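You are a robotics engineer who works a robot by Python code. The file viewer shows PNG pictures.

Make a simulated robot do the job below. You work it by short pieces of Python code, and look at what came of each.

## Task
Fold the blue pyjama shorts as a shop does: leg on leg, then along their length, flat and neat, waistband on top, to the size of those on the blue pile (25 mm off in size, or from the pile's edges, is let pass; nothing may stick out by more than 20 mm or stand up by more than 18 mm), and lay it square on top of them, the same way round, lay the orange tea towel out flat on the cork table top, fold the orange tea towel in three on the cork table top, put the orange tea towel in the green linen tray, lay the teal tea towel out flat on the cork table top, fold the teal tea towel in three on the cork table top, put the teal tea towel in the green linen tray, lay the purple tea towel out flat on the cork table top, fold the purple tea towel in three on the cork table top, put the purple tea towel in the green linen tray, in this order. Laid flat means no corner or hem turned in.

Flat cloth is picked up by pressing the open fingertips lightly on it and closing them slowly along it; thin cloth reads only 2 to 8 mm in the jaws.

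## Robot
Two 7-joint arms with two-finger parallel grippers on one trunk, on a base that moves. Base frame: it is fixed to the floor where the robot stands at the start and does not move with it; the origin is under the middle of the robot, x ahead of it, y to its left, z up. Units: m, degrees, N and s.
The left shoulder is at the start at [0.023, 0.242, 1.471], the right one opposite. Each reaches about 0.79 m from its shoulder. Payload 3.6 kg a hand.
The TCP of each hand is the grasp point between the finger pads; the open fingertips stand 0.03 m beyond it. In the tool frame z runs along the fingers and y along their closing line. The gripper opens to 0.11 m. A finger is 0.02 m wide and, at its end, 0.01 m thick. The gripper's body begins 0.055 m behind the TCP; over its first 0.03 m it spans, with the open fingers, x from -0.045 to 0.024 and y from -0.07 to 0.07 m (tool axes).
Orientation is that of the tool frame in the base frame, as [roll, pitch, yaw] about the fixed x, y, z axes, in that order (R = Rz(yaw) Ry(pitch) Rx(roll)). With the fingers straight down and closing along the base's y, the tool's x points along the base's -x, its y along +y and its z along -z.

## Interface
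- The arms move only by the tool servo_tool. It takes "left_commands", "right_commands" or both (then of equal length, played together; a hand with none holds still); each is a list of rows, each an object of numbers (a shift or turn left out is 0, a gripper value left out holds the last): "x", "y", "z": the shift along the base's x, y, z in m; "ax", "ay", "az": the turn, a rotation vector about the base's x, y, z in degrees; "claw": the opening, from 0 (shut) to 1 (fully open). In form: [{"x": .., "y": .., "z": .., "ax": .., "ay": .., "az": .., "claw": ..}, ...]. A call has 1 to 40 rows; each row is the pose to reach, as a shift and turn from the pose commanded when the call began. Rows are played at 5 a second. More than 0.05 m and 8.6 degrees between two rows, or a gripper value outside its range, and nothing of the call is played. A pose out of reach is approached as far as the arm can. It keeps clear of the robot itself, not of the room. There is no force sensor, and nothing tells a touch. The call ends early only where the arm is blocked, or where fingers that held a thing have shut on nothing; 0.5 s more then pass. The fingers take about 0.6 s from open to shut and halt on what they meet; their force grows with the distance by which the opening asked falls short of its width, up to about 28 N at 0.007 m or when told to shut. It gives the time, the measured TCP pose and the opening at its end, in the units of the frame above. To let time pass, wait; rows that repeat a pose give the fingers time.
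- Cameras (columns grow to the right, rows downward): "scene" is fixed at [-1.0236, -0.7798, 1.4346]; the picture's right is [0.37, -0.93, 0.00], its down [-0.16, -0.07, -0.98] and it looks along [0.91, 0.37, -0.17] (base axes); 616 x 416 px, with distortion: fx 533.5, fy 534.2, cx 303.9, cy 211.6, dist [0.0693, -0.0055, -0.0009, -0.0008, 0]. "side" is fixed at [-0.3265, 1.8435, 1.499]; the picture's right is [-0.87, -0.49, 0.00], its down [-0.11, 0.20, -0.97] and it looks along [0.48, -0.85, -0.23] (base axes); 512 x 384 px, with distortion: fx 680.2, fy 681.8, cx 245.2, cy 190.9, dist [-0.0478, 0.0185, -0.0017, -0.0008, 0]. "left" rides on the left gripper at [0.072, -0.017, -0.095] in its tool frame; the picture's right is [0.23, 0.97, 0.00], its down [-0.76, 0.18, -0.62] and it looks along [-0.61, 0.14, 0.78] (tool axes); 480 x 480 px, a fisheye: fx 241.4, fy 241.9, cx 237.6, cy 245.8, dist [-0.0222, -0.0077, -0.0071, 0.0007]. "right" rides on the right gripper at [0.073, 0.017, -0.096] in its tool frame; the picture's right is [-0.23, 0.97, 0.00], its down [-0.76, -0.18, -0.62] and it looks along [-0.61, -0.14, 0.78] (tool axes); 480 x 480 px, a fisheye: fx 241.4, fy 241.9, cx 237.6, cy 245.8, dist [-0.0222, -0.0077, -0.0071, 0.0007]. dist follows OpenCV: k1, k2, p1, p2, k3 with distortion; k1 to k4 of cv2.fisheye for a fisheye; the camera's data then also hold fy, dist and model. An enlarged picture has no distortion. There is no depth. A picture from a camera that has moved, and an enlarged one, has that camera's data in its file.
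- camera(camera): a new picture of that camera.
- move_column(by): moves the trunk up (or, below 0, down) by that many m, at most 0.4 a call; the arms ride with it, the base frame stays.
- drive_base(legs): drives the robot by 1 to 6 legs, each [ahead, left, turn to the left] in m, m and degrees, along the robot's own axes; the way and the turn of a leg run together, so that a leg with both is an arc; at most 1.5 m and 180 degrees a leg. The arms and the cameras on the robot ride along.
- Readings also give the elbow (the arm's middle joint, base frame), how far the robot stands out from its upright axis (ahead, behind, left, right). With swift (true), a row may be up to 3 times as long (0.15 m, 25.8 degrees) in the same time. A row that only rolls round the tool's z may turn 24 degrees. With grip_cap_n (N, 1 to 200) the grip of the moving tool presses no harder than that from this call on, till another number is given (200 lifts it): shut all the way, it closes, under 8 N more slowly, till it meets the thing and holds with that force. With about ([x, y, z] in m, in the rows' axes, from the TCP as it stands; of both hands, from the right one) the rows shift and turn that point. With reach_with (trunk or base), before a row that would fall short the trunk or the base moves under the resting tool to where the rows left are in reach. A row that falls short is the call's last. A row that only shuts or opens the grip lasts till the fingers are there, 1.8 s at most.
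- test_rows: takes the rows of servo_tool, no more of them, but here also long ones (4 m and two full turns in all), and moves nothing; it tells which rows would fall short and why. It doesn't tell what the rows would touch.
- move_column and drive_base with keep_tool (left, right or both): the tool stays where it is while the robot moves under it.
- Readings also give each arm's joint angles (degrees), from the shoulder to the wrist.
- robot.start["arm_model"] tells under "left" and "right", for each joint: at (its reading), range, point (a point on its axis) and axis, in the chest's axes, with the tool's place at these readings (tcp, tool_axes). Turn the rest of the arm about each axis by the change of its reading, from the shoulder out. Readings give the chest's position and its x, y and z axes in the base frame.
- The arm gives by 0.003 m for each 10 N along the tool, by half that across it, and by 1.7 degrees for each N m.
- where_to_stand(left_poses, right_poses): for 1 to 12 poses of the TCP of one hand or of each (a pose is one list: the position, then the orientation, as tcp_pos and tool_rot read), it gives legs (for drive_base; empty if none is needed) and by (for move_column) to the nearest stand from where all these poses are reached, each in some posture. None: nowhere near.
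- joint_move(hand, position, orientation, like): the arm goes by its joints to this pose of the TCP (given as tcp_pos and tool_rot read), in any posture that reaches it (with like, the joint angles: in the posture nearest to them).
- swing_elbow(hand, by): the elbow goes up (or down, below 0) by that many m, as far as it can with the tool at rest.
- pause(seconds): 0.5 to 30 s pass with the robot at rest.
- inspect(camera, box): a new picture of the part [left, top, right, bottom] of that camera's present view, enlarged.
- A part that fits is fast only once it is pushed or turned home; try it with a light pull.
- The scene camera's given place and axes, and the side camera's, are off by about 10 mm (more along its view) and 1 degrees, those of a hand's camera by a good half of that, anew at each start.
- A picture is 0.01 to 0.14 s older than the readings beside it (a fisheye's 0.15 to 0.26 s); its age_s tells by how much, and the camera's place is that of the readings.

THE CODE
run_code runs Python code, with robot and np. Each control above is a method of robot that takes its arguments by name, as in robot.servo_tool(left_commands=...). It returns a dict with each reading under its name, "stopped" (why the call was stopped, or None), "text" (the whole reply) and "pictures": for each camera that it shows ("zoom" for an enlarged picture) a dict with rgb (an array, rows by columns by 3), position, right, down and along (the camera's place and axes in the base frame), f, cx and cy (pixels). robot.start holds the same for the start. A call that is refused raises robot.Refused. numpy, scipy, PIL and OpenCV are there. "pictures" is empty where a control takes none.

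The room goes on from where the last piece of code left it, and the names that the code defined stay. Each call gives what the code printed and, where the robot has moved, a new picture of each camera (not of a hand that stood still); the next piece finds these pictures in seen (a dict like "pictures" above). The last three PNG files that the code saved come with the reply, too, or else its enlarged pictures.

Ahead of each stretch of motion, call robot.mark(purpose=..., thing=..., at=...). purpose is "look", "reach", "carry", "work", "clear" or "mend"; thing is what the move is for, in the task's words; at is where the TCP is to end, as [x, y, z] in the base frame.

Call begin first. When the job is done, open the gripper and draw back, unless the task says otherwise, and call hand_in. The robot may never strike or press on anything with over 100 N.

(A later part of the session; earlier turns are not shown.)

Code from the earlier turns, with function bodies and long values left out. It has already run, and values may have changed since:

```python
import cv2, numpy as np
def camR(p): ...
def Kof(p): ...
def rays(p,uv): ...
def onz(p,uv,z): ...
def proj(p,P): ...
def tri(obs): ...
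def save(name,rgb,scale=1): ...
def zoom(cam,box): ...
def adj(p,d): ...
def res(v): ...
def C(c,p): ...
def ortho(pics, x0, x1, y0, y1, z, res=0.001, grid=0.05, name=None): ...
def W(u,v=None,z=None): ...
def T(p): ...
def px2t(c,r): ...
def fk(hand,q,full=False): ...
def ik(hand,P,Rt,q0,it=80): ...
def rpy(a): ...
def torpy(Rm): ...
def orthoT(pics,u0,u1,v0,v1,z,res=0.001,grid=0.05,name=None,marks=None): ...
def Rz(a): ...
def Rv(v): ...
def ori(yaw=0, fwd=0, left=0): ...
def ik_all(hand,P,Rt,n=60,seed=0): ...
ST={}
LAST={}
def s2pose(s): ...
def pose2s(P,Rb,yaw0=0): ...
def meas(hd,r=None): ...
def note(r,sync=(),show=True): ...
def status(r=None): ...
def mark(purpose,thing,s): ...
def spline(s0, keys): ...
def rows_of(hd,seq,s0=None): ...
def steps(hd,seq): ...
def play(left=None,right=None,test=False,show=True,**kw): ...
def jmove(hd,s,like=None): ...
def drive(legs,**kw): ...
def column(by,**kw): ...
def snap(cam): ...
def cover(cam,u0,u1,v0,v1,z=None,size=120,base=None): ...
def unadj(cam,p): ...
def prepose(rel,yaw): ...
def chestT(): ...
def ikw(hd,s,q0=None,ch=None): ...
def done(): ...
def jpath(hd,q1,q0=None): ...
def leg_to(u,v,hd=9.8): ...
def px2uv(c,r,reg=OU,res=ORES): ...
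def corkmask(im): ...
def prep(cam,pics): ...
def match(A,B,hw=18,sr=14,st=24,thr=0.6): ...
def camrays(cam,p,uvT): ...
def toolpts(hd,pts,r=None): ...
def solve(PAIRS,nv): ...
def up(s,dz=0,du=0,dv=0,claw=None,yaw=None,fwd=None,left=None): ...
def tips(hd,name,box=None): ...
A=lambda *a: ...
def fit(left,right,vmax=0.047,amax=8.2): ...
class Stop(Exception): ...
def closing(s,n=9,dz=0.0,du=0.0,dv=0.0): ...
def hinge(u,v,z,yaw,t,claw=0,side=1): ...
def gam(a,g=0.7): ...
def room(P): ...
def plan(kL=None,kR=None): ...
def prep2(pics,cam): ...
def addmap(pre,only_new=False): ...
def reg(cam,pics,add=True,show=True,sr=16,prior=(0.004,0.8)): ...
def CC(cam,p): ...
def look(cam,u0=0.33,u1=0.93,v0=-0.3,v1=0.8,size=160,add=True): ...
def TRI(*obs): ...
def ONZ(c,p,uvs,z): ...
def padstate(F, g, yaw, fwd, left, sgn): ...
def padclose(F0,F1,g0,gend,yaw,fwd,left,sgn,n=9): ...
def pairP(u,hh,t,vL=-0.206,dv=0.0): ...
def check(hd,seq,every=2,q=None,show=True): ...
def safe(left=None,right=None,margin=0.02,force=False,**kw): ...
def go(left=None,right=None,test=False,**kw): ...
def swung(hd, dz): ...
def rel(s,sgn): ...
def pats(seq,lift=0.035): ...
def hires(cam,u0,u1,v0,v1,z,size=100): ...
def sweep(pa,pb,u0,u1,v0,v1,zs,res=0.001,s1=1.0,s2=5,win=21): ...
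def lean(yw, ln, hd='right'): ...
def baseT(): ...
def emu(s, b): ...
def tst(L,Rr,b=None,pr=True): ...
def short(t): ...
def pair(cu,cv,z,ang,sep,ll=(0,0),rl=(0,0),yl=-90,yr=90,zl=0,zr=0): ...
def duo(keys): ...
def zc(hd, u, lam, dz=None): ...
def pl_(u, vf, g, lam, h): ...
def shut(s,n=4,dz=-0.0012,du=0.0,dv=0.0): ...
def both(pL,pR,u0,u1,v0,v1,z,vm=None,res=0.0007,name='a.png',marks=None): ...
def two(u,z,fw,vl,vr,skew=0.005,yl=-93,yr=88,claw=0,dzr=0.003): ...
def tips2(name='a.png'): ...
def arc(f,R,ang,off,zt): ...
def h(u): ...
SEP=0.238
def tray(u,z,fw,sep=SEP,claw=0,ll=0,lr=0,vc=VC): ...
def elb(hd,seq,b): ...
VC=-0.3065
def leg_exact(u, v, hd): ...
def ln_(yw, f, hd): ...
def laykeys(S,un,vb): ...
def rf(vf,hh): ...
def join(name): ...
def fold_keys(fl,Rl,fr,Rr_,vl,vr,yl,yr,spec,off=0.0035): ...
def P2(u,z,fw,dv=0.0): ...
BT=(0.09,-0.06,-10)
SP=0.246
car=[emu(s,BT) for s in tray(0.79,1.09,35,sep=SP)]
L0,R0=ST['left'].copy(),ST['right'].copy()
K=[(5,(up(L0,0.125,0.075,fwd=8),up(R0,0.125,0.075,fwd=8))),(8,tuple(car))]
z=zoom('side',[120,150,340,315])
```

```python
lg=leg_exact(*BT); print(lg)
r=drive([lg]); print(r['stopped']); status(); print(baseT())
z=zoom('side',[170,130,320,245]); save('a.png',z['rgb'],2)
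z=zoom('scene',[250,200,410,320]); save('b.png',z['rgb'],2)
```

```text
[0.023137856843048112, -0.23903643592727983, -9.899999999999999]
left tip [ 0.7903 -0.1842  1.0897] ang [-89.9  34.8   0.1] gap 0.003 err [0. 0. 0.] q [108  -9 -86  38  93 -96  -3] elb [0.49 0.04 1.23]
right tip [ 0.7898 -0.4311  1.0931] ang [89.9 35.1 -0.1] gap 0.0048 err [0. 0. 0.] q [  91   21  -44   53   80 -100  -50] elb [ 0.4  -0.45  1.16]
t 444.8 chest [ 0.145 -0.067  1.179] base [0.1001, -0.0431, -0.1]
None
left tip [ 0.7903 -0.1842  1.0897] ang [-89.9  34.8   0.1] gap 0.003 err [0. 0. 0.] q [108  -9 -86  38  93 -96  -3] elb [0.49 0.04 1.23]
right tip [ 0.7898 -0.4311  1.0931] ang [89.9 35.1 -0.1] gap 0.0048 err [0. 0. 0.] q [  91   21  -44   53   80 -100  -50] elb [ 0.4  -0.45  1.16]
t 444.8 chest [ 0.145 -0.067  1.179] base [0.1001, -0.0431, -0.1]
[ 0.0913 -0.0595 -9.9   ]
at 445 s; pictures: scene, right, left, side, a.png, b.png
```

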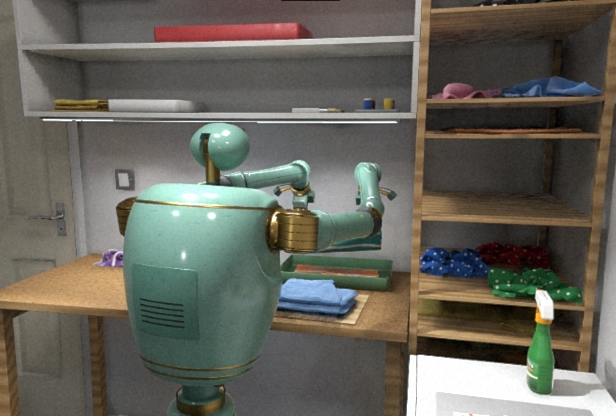

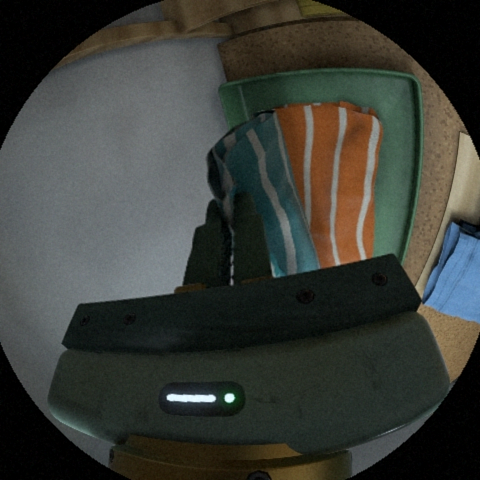

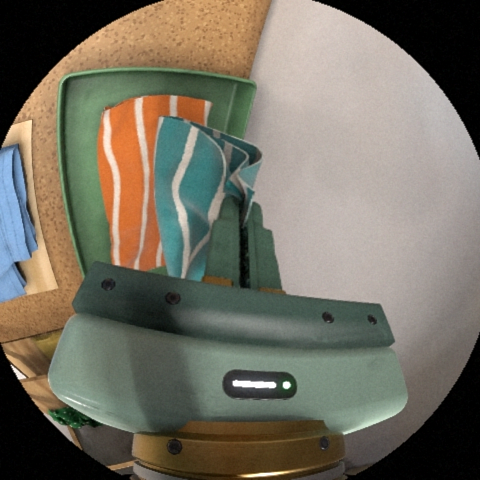

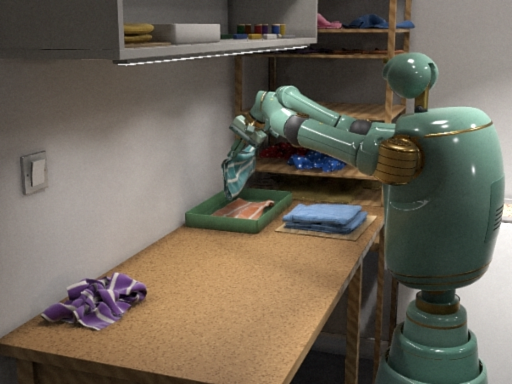

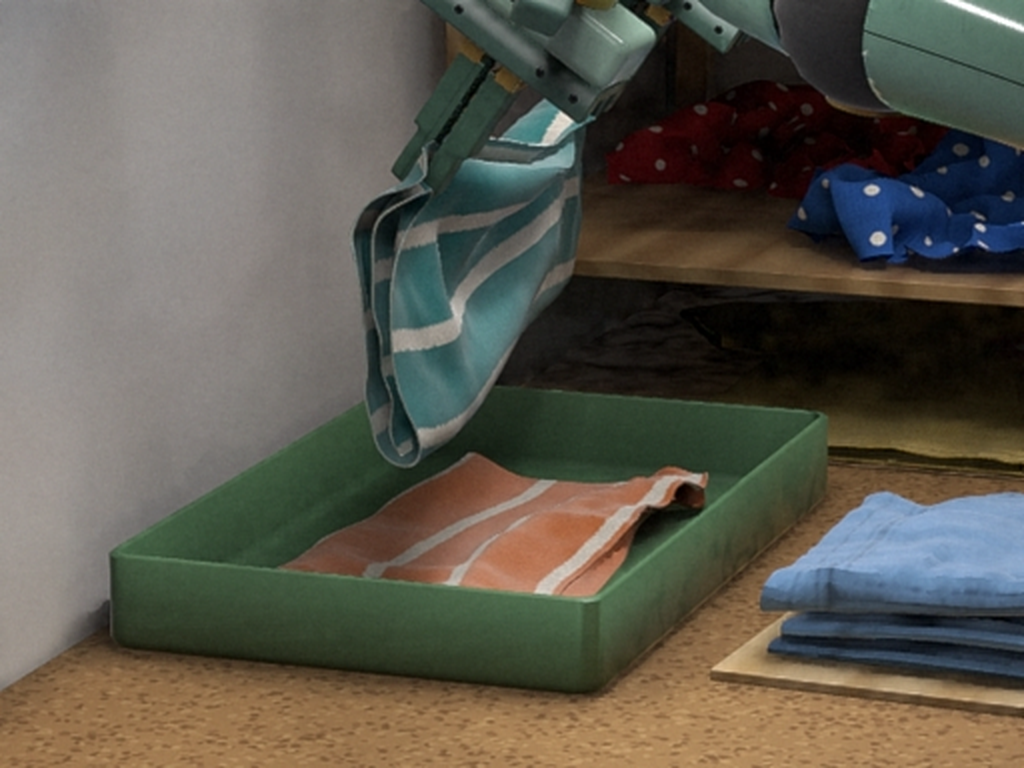

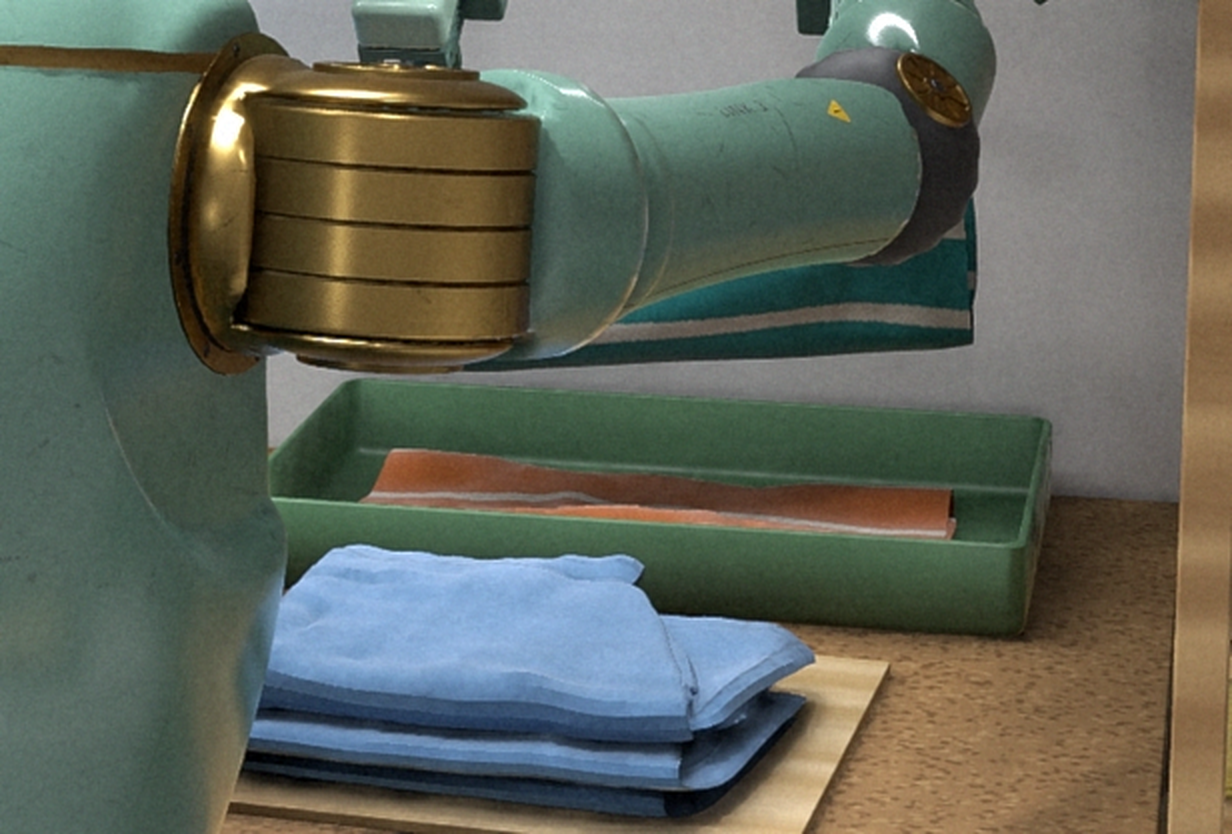

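```python
VC2=-0.305
def tr(u,z,fw,**k): return tray(u,z,fw,sep=SP,vc=VC2,**k)
seq=[tr(0.852,1.03,54,ll=-4),tr(0.848,1.005,54,ll=-3),tr(0.802,0.96,43),tr(0.75,0.897,28)]
tst([s[0] for s in seq],[s[1] for s in seq])
go(*duo([(5,seq[0])]))
z=zoom('side',[170,140,320,245]); save('a.png',z['rgb'],2)
z=zoom('scene',[270,220,410,310]); save('b.png',z['rgb'],2)
```

```text
every row is in reach
every row is in reach
left rows 5 max step [0.022 5.055]
right rows 5 max step [0.022 4.869]
left tip [ 0.8512 -0.182   1.0297] ang [-90.3  53.9  -4.2] gap 0.003 err [-0.0008  0.     -0.0003] q [100  -4 -97  46  64 -70   5] elb [0.5  0.06 1.18]
right tip [ 0.8515 -0.4283  1.0342] ang [89.8 53.9  0. ] gap 0.0046 err [-0.0005 -0.0003  0.0002] q [ 80  21 -45  53  60 -62 -62] elb [ 0.39 -0.45  1.1 ]
t 446.9 chest [ 0.145 -0.067  1.179] base [0.1001, -0.0431, -0.1]
at 447 s; pictures: scene, right, left, side, a.png, b.png
```

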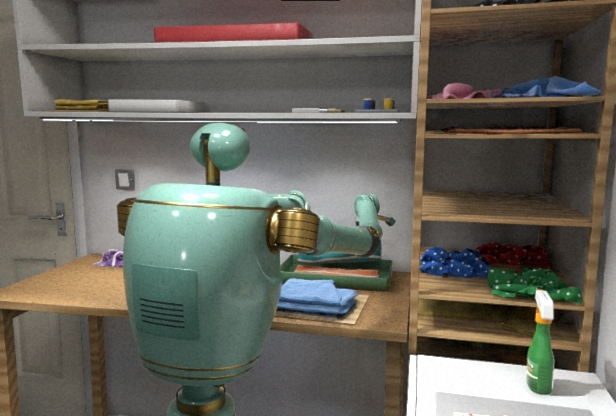

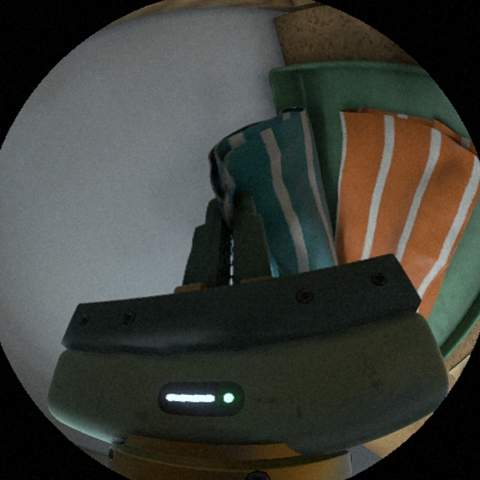

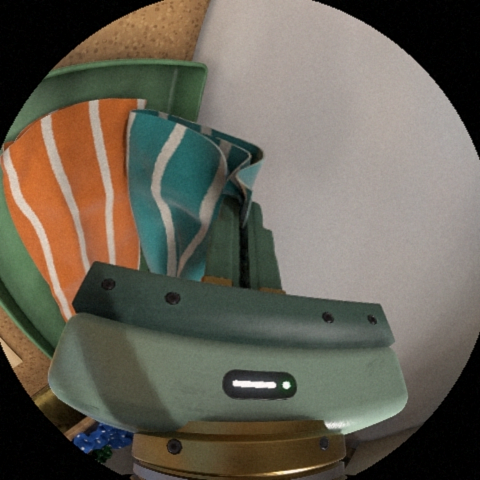

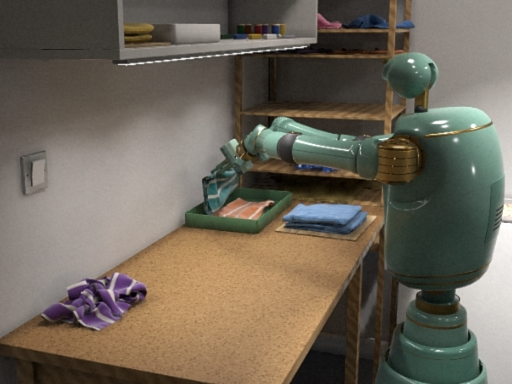

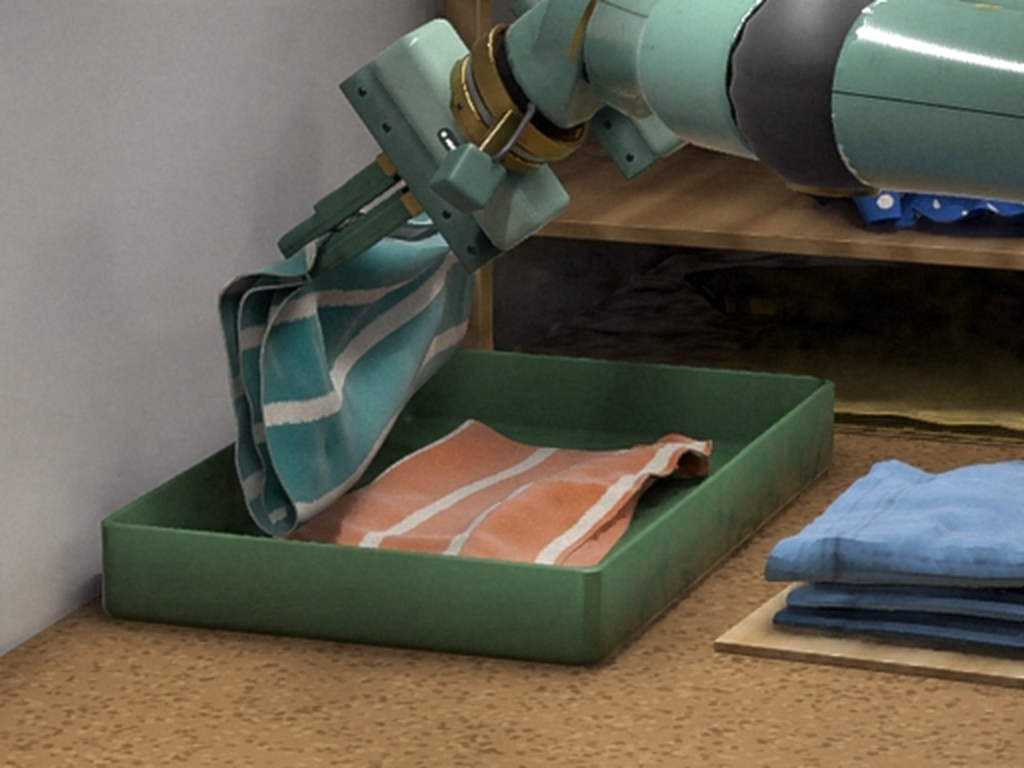

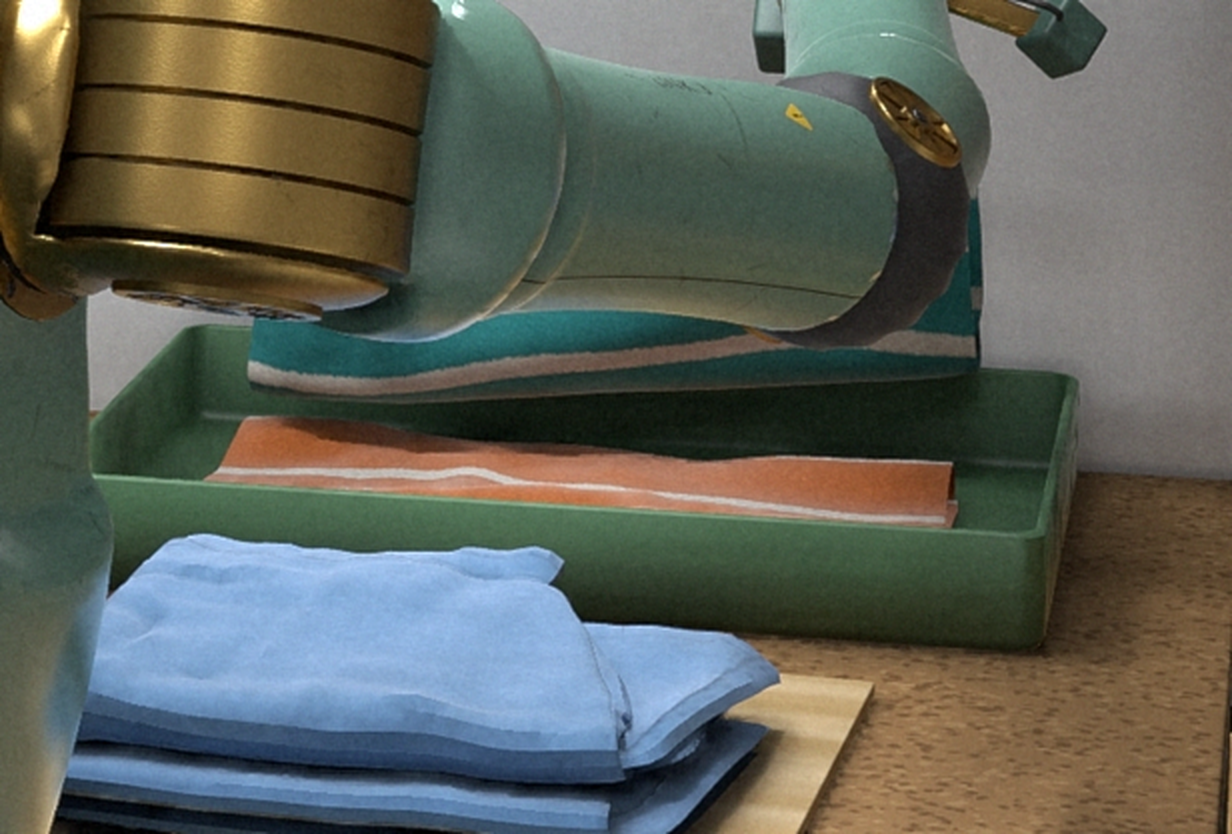

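```python
zS=zoom('side',[170,140,320,245]); zC=zoom('scene',[270,220,410,310])
zL=zoom('left',[90,60,230,200]); save('a.png',gam(zL['rgb'],0.7),2)
zR=zoom('right',[250,60,390,200]); save('b.png',gam(zR['rgb'],0.6),2)
```

```text
at 448 s; pictures: a.png, b.png
```

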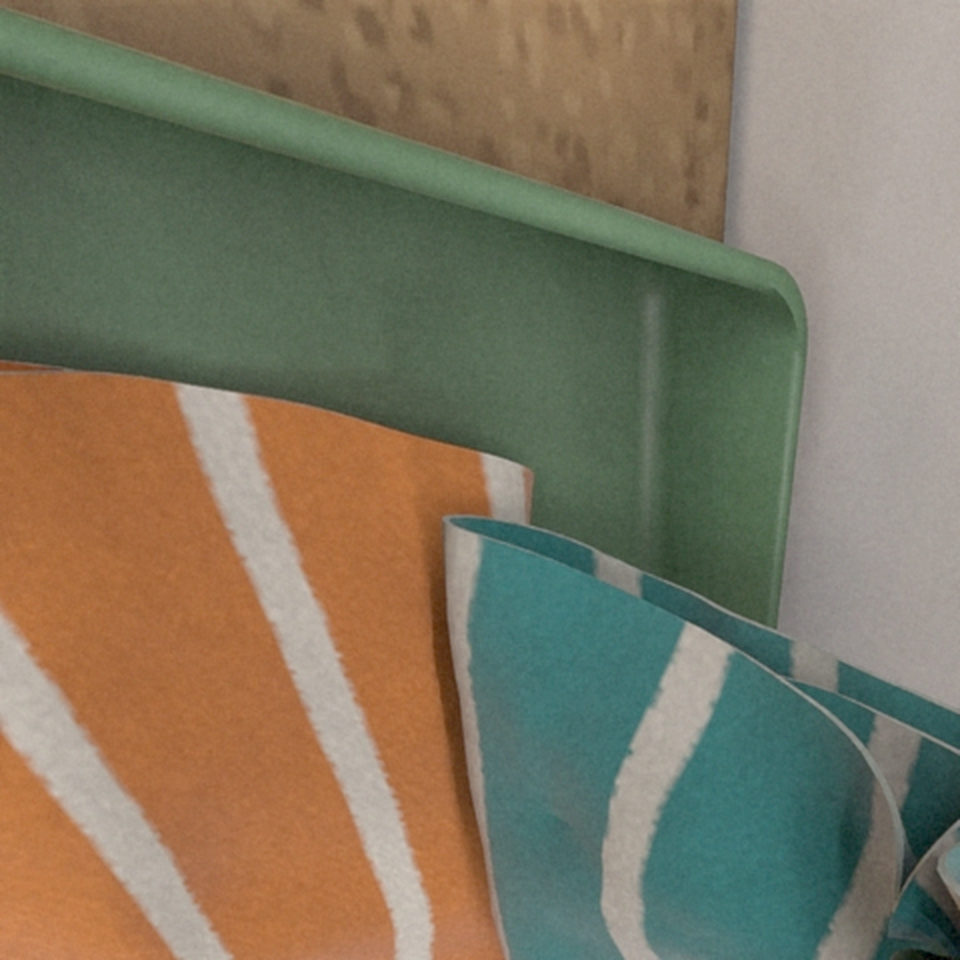

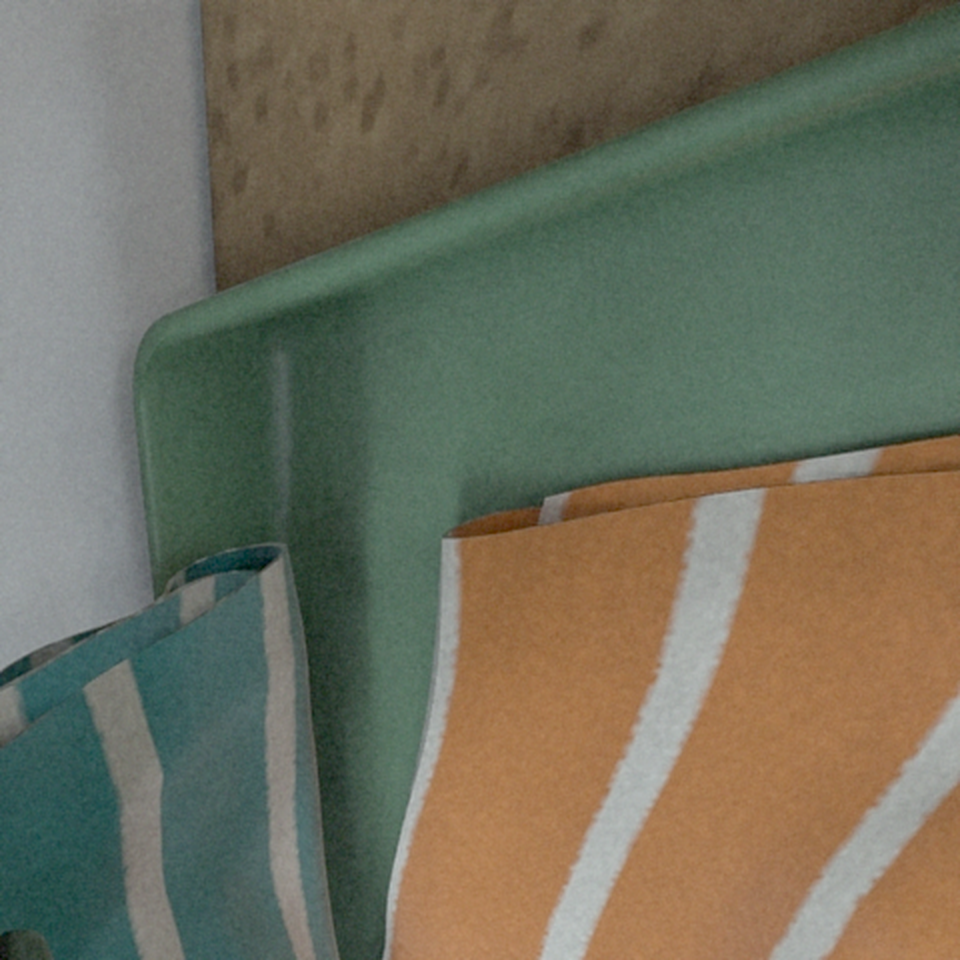

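```python
print('teal L',TRI(('side',zS,(283,534)),('left',zL,(447,518)),('scene',zC,(250,388))))
print('teal R',TRI(('scene',zC,(980,372)),('right',zR,(283,546))))
print('orange L',TRI(('left',zL,(532,470)),('scene',zC,(246,417))))
print('orange R',TRI(('scene',zC,(952,463)),('right',zR,(443,537)),('side',zS,(472,420))))
```

```text
teal L (array([ 0.8436, -0.1501,  0.8948]), array([0.0029, 0.0035, 0.0027]))
teal R (array([ 0.8795, -0.4701,  0.9114]), array([0.002, 0.002]))
orange L (array([ 0.8757, -0.1434,  0.8711]), array([0.0001, 0.0001]))
orange R (array([ 0.8621, -0.462 ,  0.8775]), array([0.0031, 0.0014, 0.0026]))
at 448 s; pictures: none, as the robot has not moved
```

```python
def tr2(ul,zl,fl,ur,zr,fr,claw=0,ll=0): return A(ul,VC2+0.002+SP/2,zl,-90,fl,ll,claw),A(ur,VC2+0.002-SP/2,zr,90,fr,0,claw)
K=[(3,tr2(0.874,1.017,58,0.843,1.010,54,ll=-5)),(2,tr2(0.864,0.992,56,0.838,0.985,53,ll=-4)),(3,tr2(0.802,0.948,43,0.796,0.946,43,ll=-1)),(4,tr2(0.742,0.898,28,0.750,0.902,28))]
tst([k[1][0] for k in K],[k[1][1] for k in K])
go(*duo(K))
z=zoom('side',[170,150,320,245]); save('a.png',z['rgb'],2)
zL=zoom('left',[90,80,330,280]); save('b.png',gam(zL['rgb'],0.7),2)
zR=zoom('right',[130,80,370,280]); save('c.png',gam(zR['rgb'],0.6),2)
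```

```text
every row is in reach
every row is in reach
left rows 12 max step [0.026 5.154]
right rows 12 max step [0.019 4.562]
left tip [ 0.7416 -0.1809  0.898 ] ang [-90.3  28.2   0.1] gap 0.003 err [-0.0004 -0.0009 -0.    ] q [ 91  -3 -94  54  84 -87   8] elb [0.5  0.07 1.13]
right tip [ 0.7497 -0.4265  0.902 ] ang [89.8 28.  -0. ] gap 0.0046 err [-0.0003 -0.0005  0.    ] q [ 71  26 -48  63  73 -88 -50] elb [ 0.36 -0.47  1.06]
t 451.5 chest [ 0.145 -0.067  1.179] base [0.1001, -0.0431, -0.1]
at 452 s; pictures: scene, right, left, side, a.png, b.png, c.png
```

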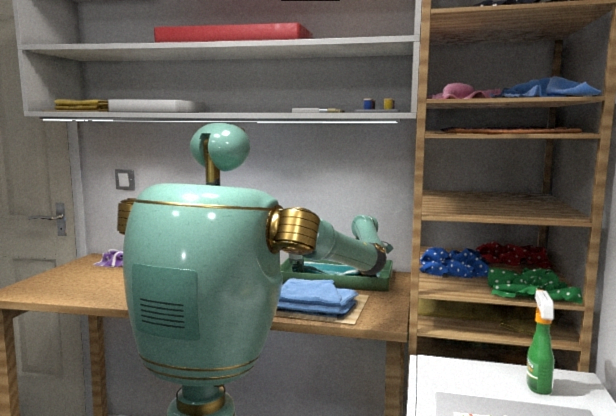

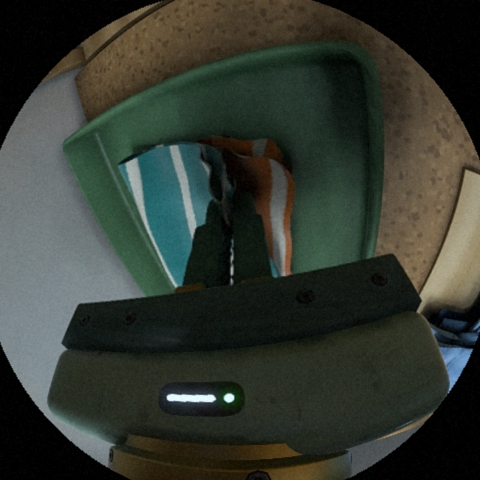

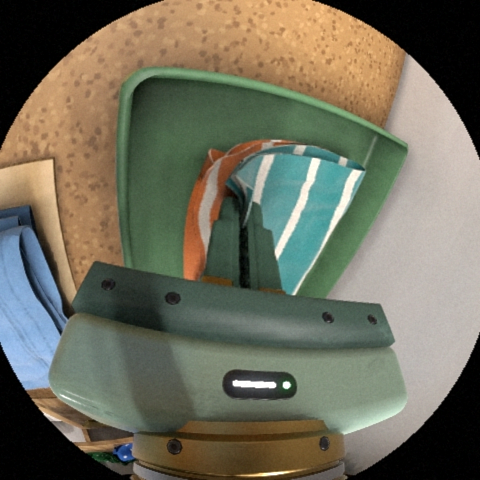

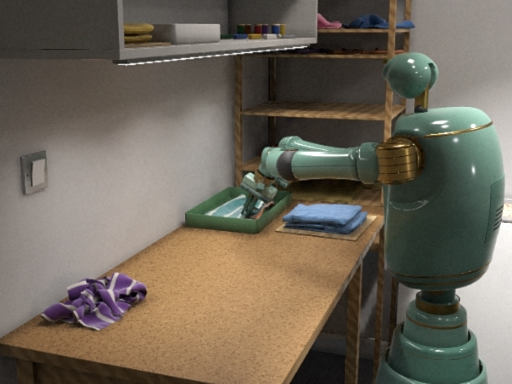

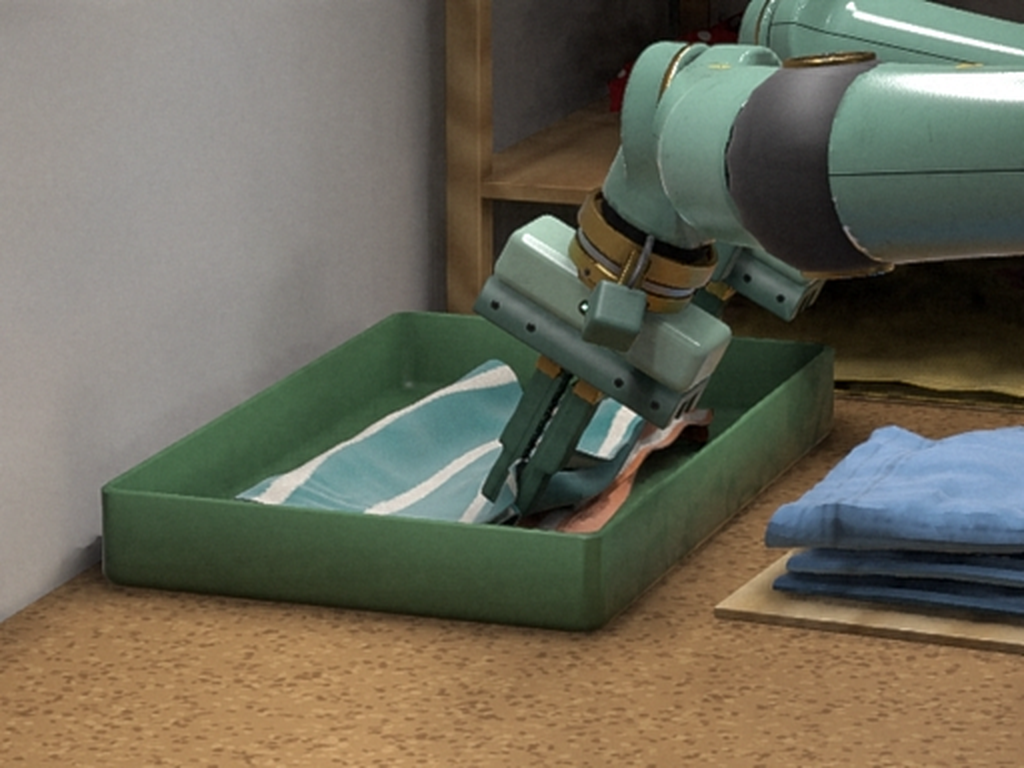

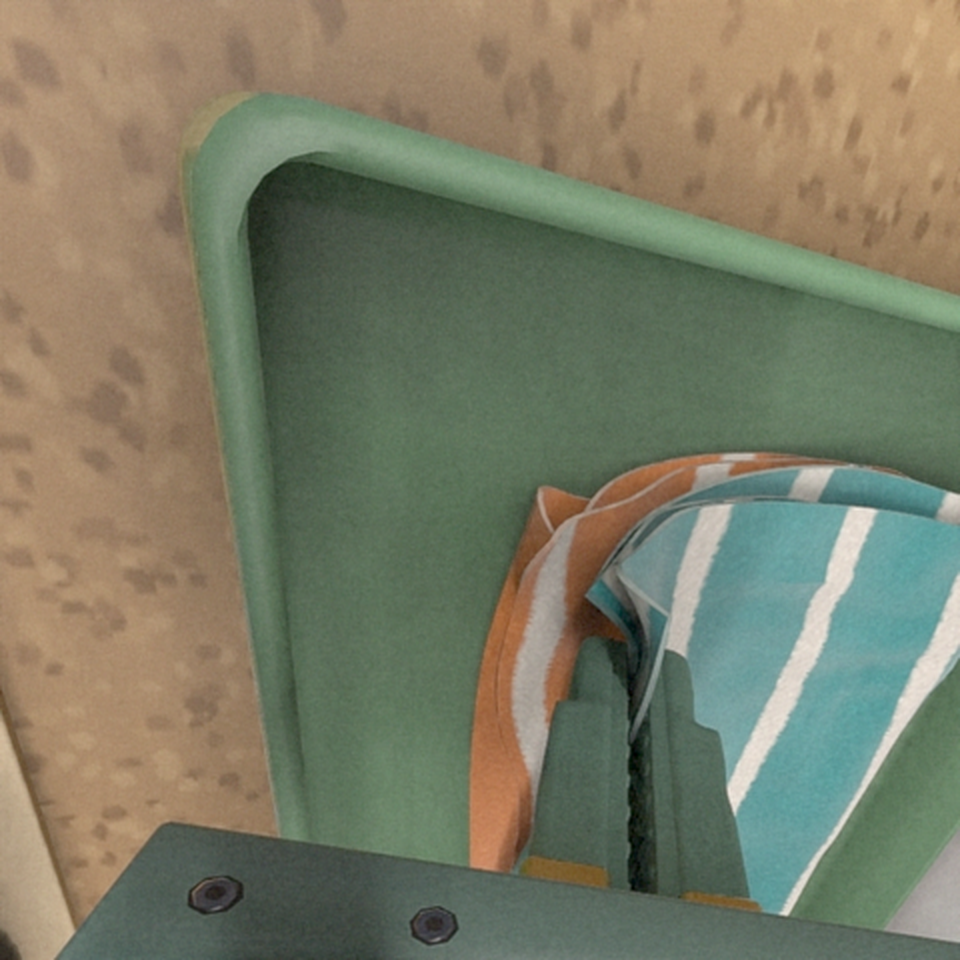

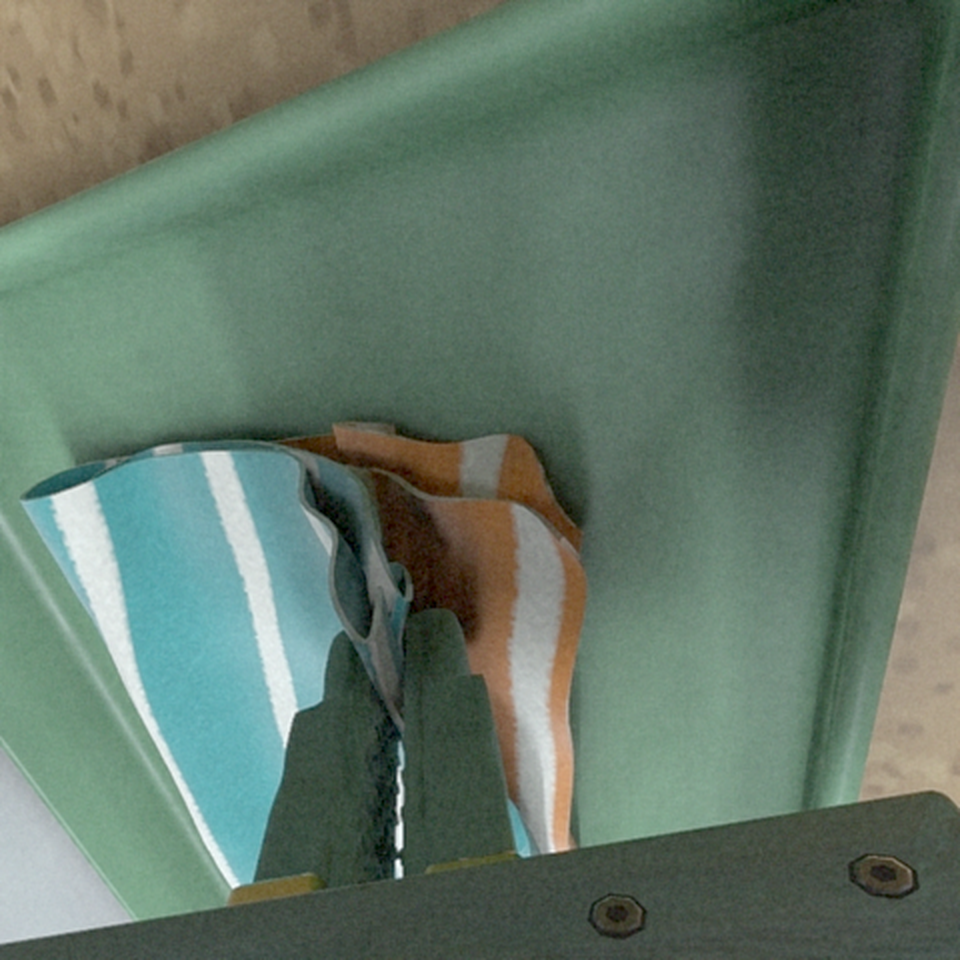

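```python
K=[(3,tr2(0.734,0.894,21,0.742,0.899,21,claw=0.22)),(3,tr2(0.714,0.892,17,0.715,0.897,17,claw=0.2)),(4,tr2(0.735,0.975,19,0.738,0.98,19,claw=0.3))]
mark('clear','teal tea towel',K[-1][1][0])
go(*duo(K))
z=zoom('side',[170,150,320,245]); save('a.png',z['rgb'],2)
zL=zoom('left',[90,80,330,280]); save('b.png',gam(zL['rgb'],0.7),2)
zR=zoom('right',[130,80,370,280]); save('c.png',gam(zR['rgb'],0.6),2)
```

```text
every row is in reach
left rows 10 max step [0.029 2.678]
right rows 10 max step [0.029 2.678]
left tip [ 0.7348 -0.1808  0.9749] ang [-90.2  19.2  -0.3] gap 0.0332 err [-0.0002 -0.0008 -0.0001] q [  98   -5  -86   47  101 -100    3] elb [0.5  0.06 1.17]
right tip [ 0.7376 -0.4255  0.9813] ang [89.9 18.9  0.1] gap 0.0332 err [-0.0004  0.0005  0.0013] q [  82   23  -47   57   88 -111  -43] elb [ 0.39 -0.46  1.11]
t 454.0 chest [ 0.145 -0.067  1.179] base [0.1001, -0.0431, -0.1]
at 454 s; pictures: scene, right, left, side, a.png, b.png, c.png
```

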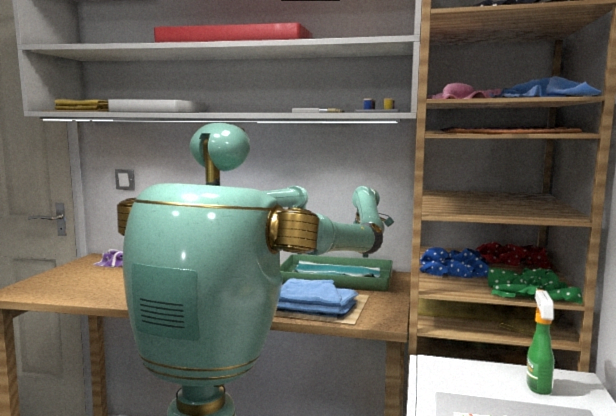

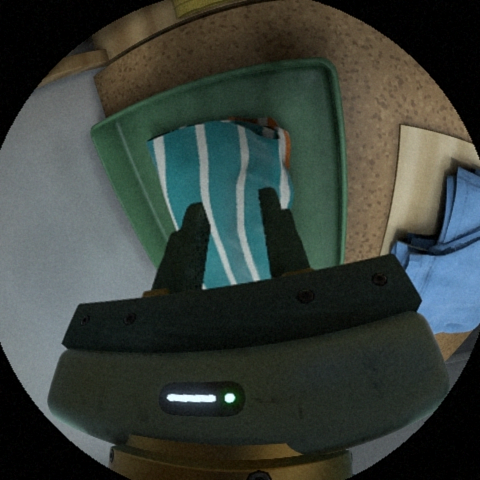

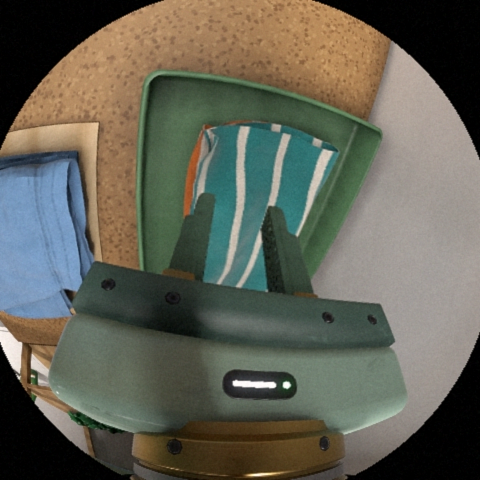

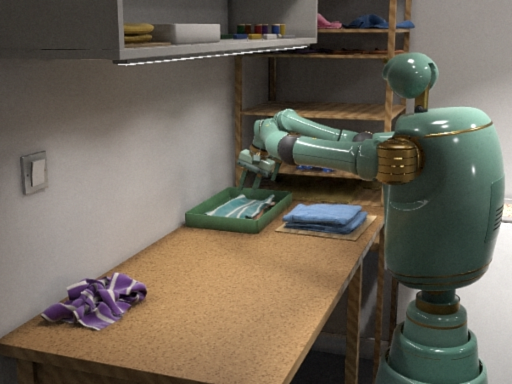

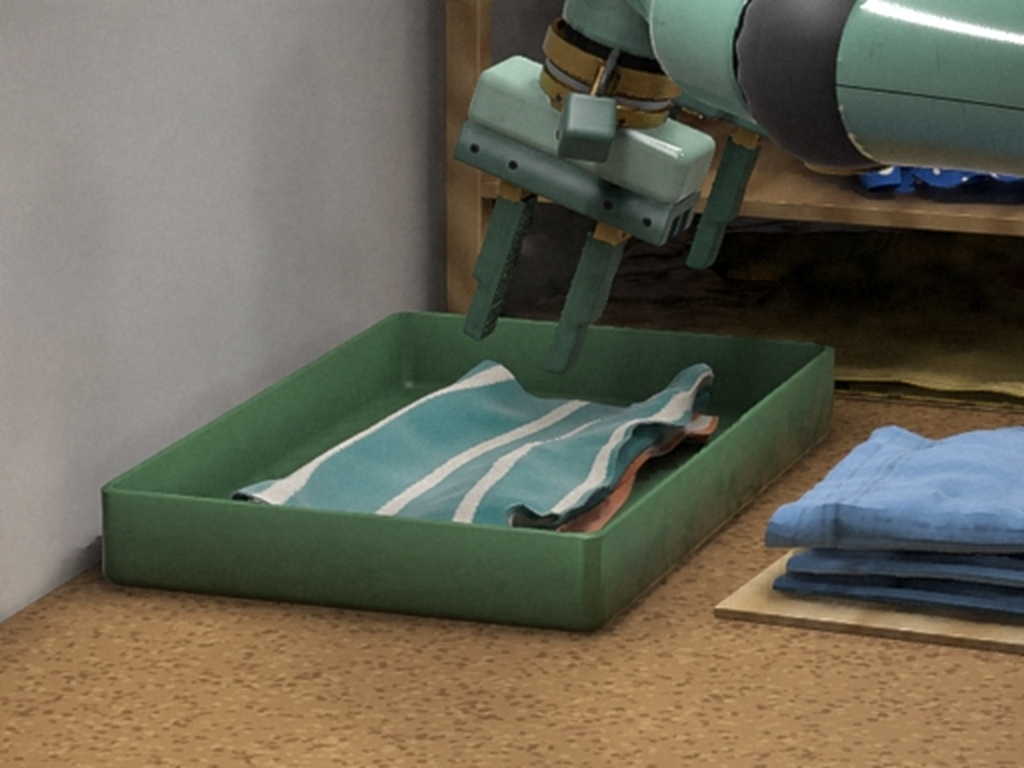

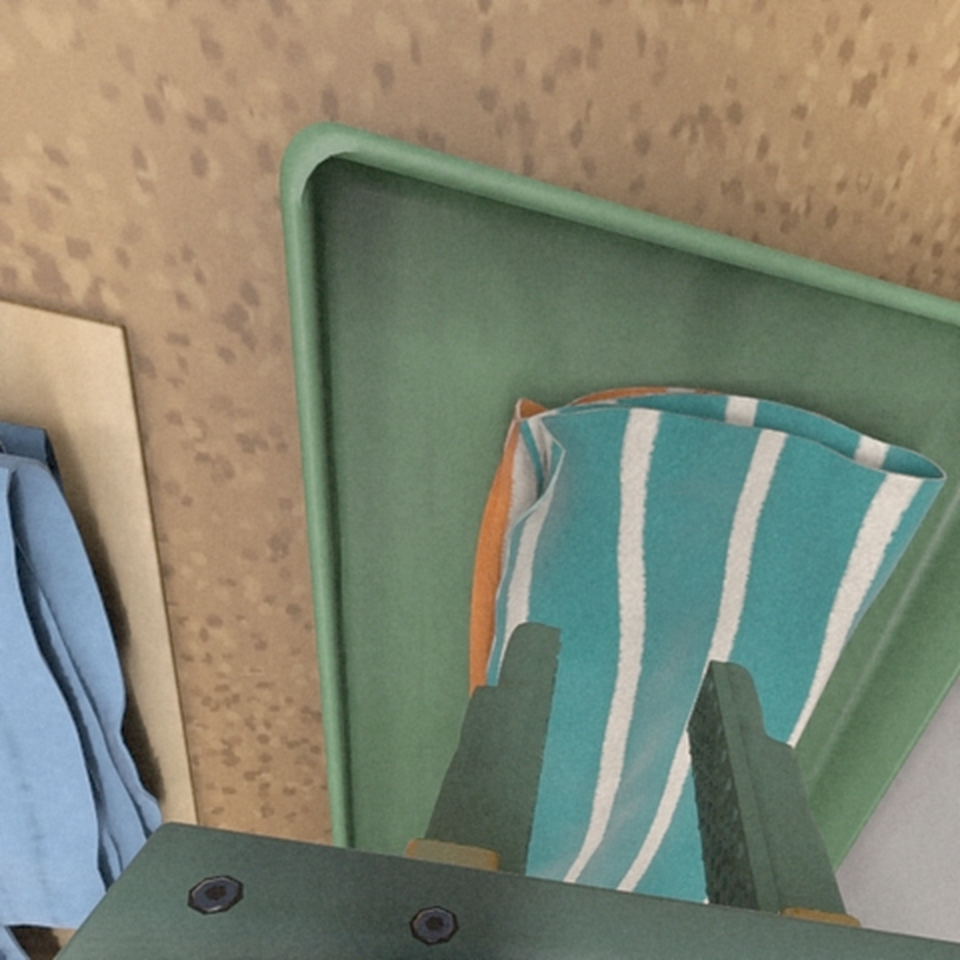

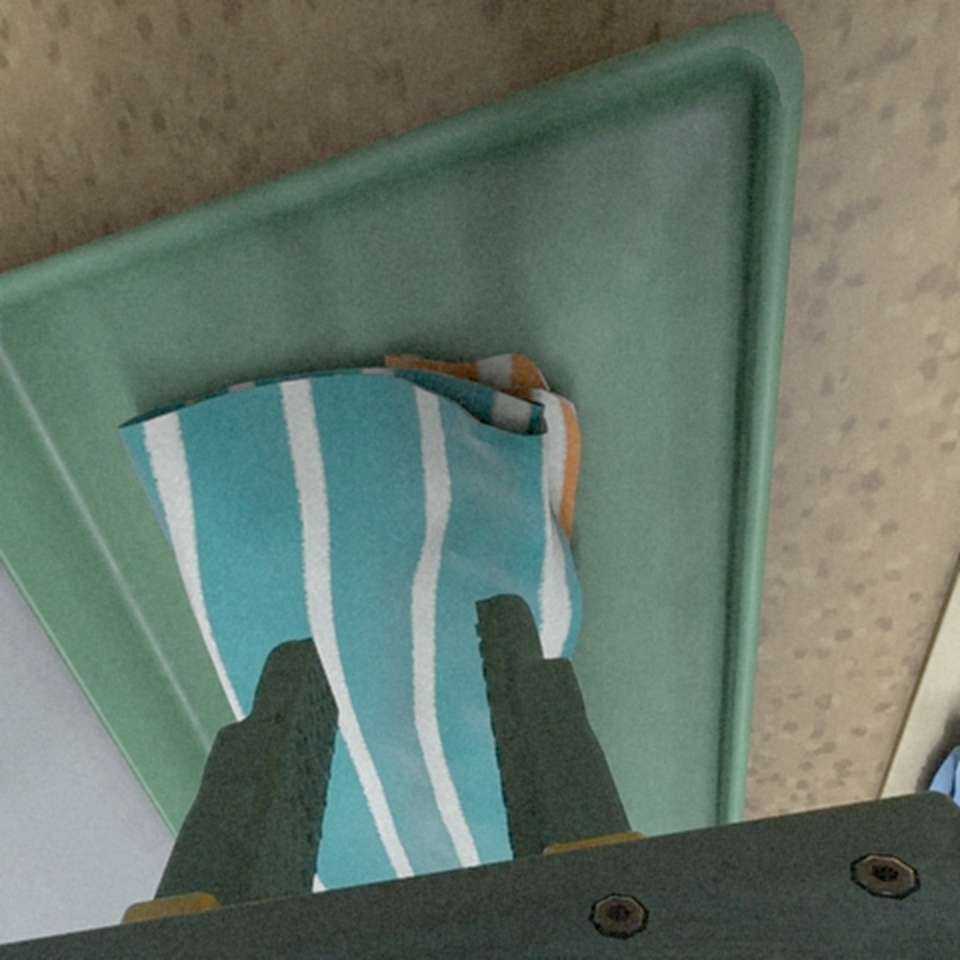

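```python
pL=hires('left',0.65,0.93,-0.32,-0.09,0.88); pR=hires('right',0.65,0.93,-0.52,-0.29,0.88)
both(pL,pR,0.65,0.93,-0.52,-0.09,0.88,res=0.0005,name='a.png')
z=zoom('scene',[270,240,410,310]); save('b.png',z['rgb'],2)
zP=zoom('side',[35,262,155,342]); save('c.png',gam(zP['rgb'],0.8),2)
```

```text
at 454 s; pictures: a.png, b.png, c.png
```

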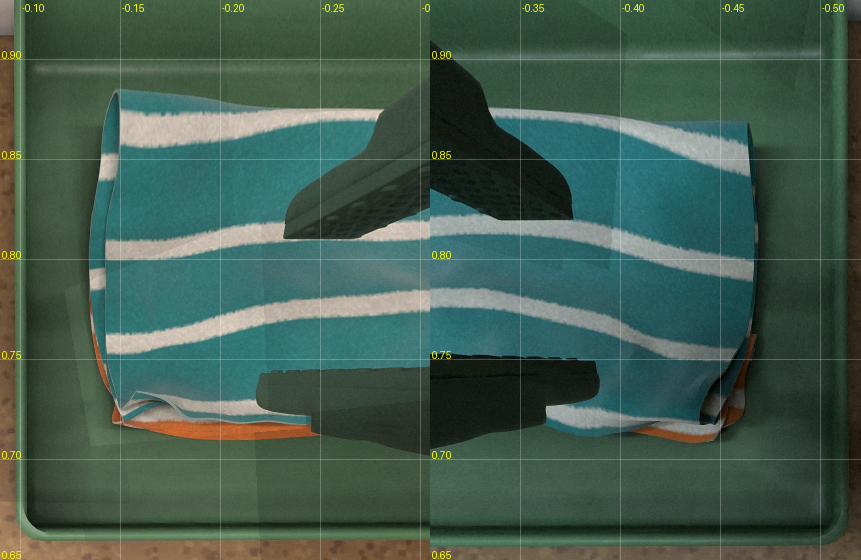

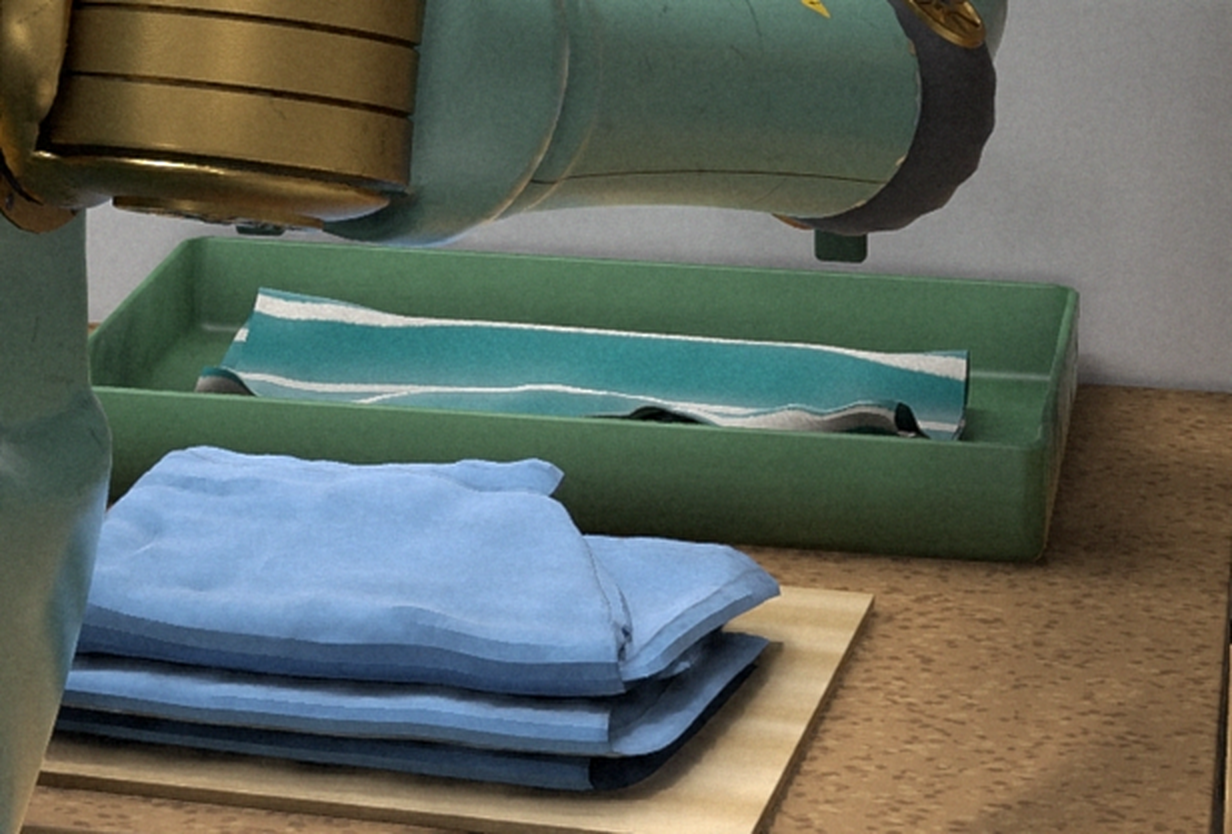

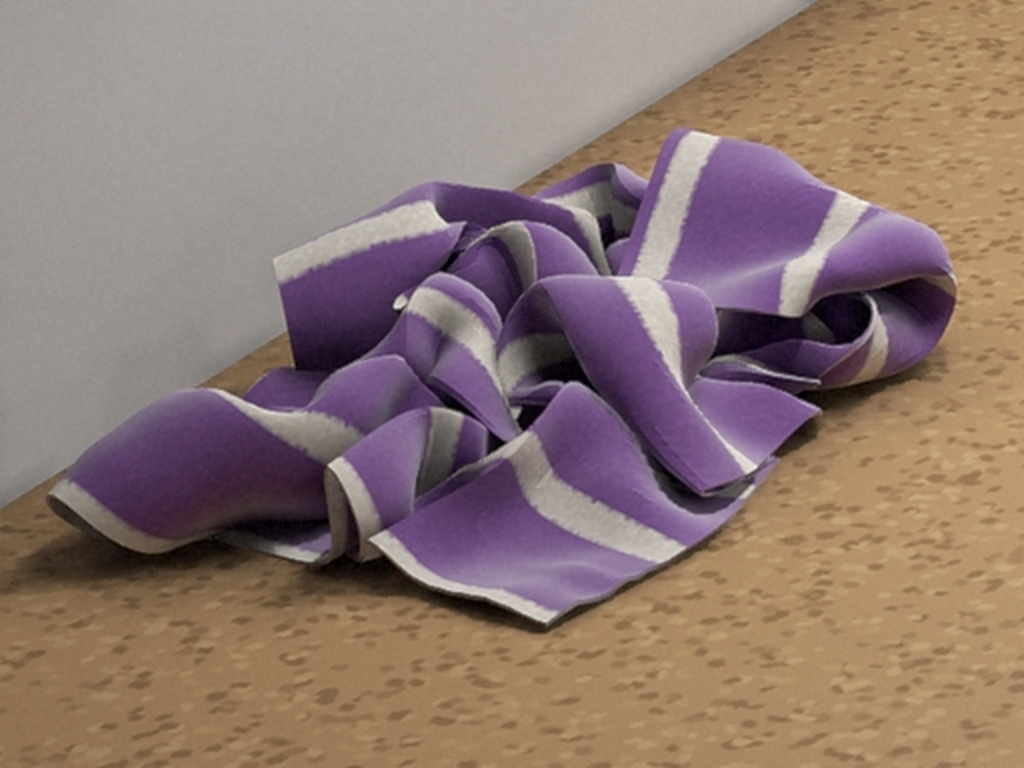

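```python
zP1=zoom('side',[88,266,152,314]); save('a.png',gam(zP1['rgb'],0.7),2)
zP2=zoom('side',[60,285,130,337]); save('b.png',gam(zP2['rgb'],0.7),2)
zP3=zoom('scene',[85,238,145,278]); save('c.png',gam(zP3['rgb'],0.8),2)
print(ONZ('side',zP,[(548,628),(370,540),(778,460),(820,410),(50,495),(945,330)],0.863))
print([ (k,v) for k,v in LAST.items() if 'stand' in k or 'out' in k] if isinstance(LAST,dict) else LAST)
```

```text
[[0.7558 0.697  0.863 ]
 [0.83   0.6659 0.863 ]
 [0.7537 0.5827 0.863 ]
 [0.76   0.5481 0.863 ]
 [0.929  0.6701 0.863 ]
 [0.7548 0.4837 0.863 ]]
[('stands out', [0.73, 0.33, 0.3, 0.42]), ("left joints allow a turn about the tool's z of", [170.0, -170.0]), ("right joints allow a turn about the tool's z of", [210.0, -120.0])]
at 454 s; pictures: a.png, b.png, c.png
```

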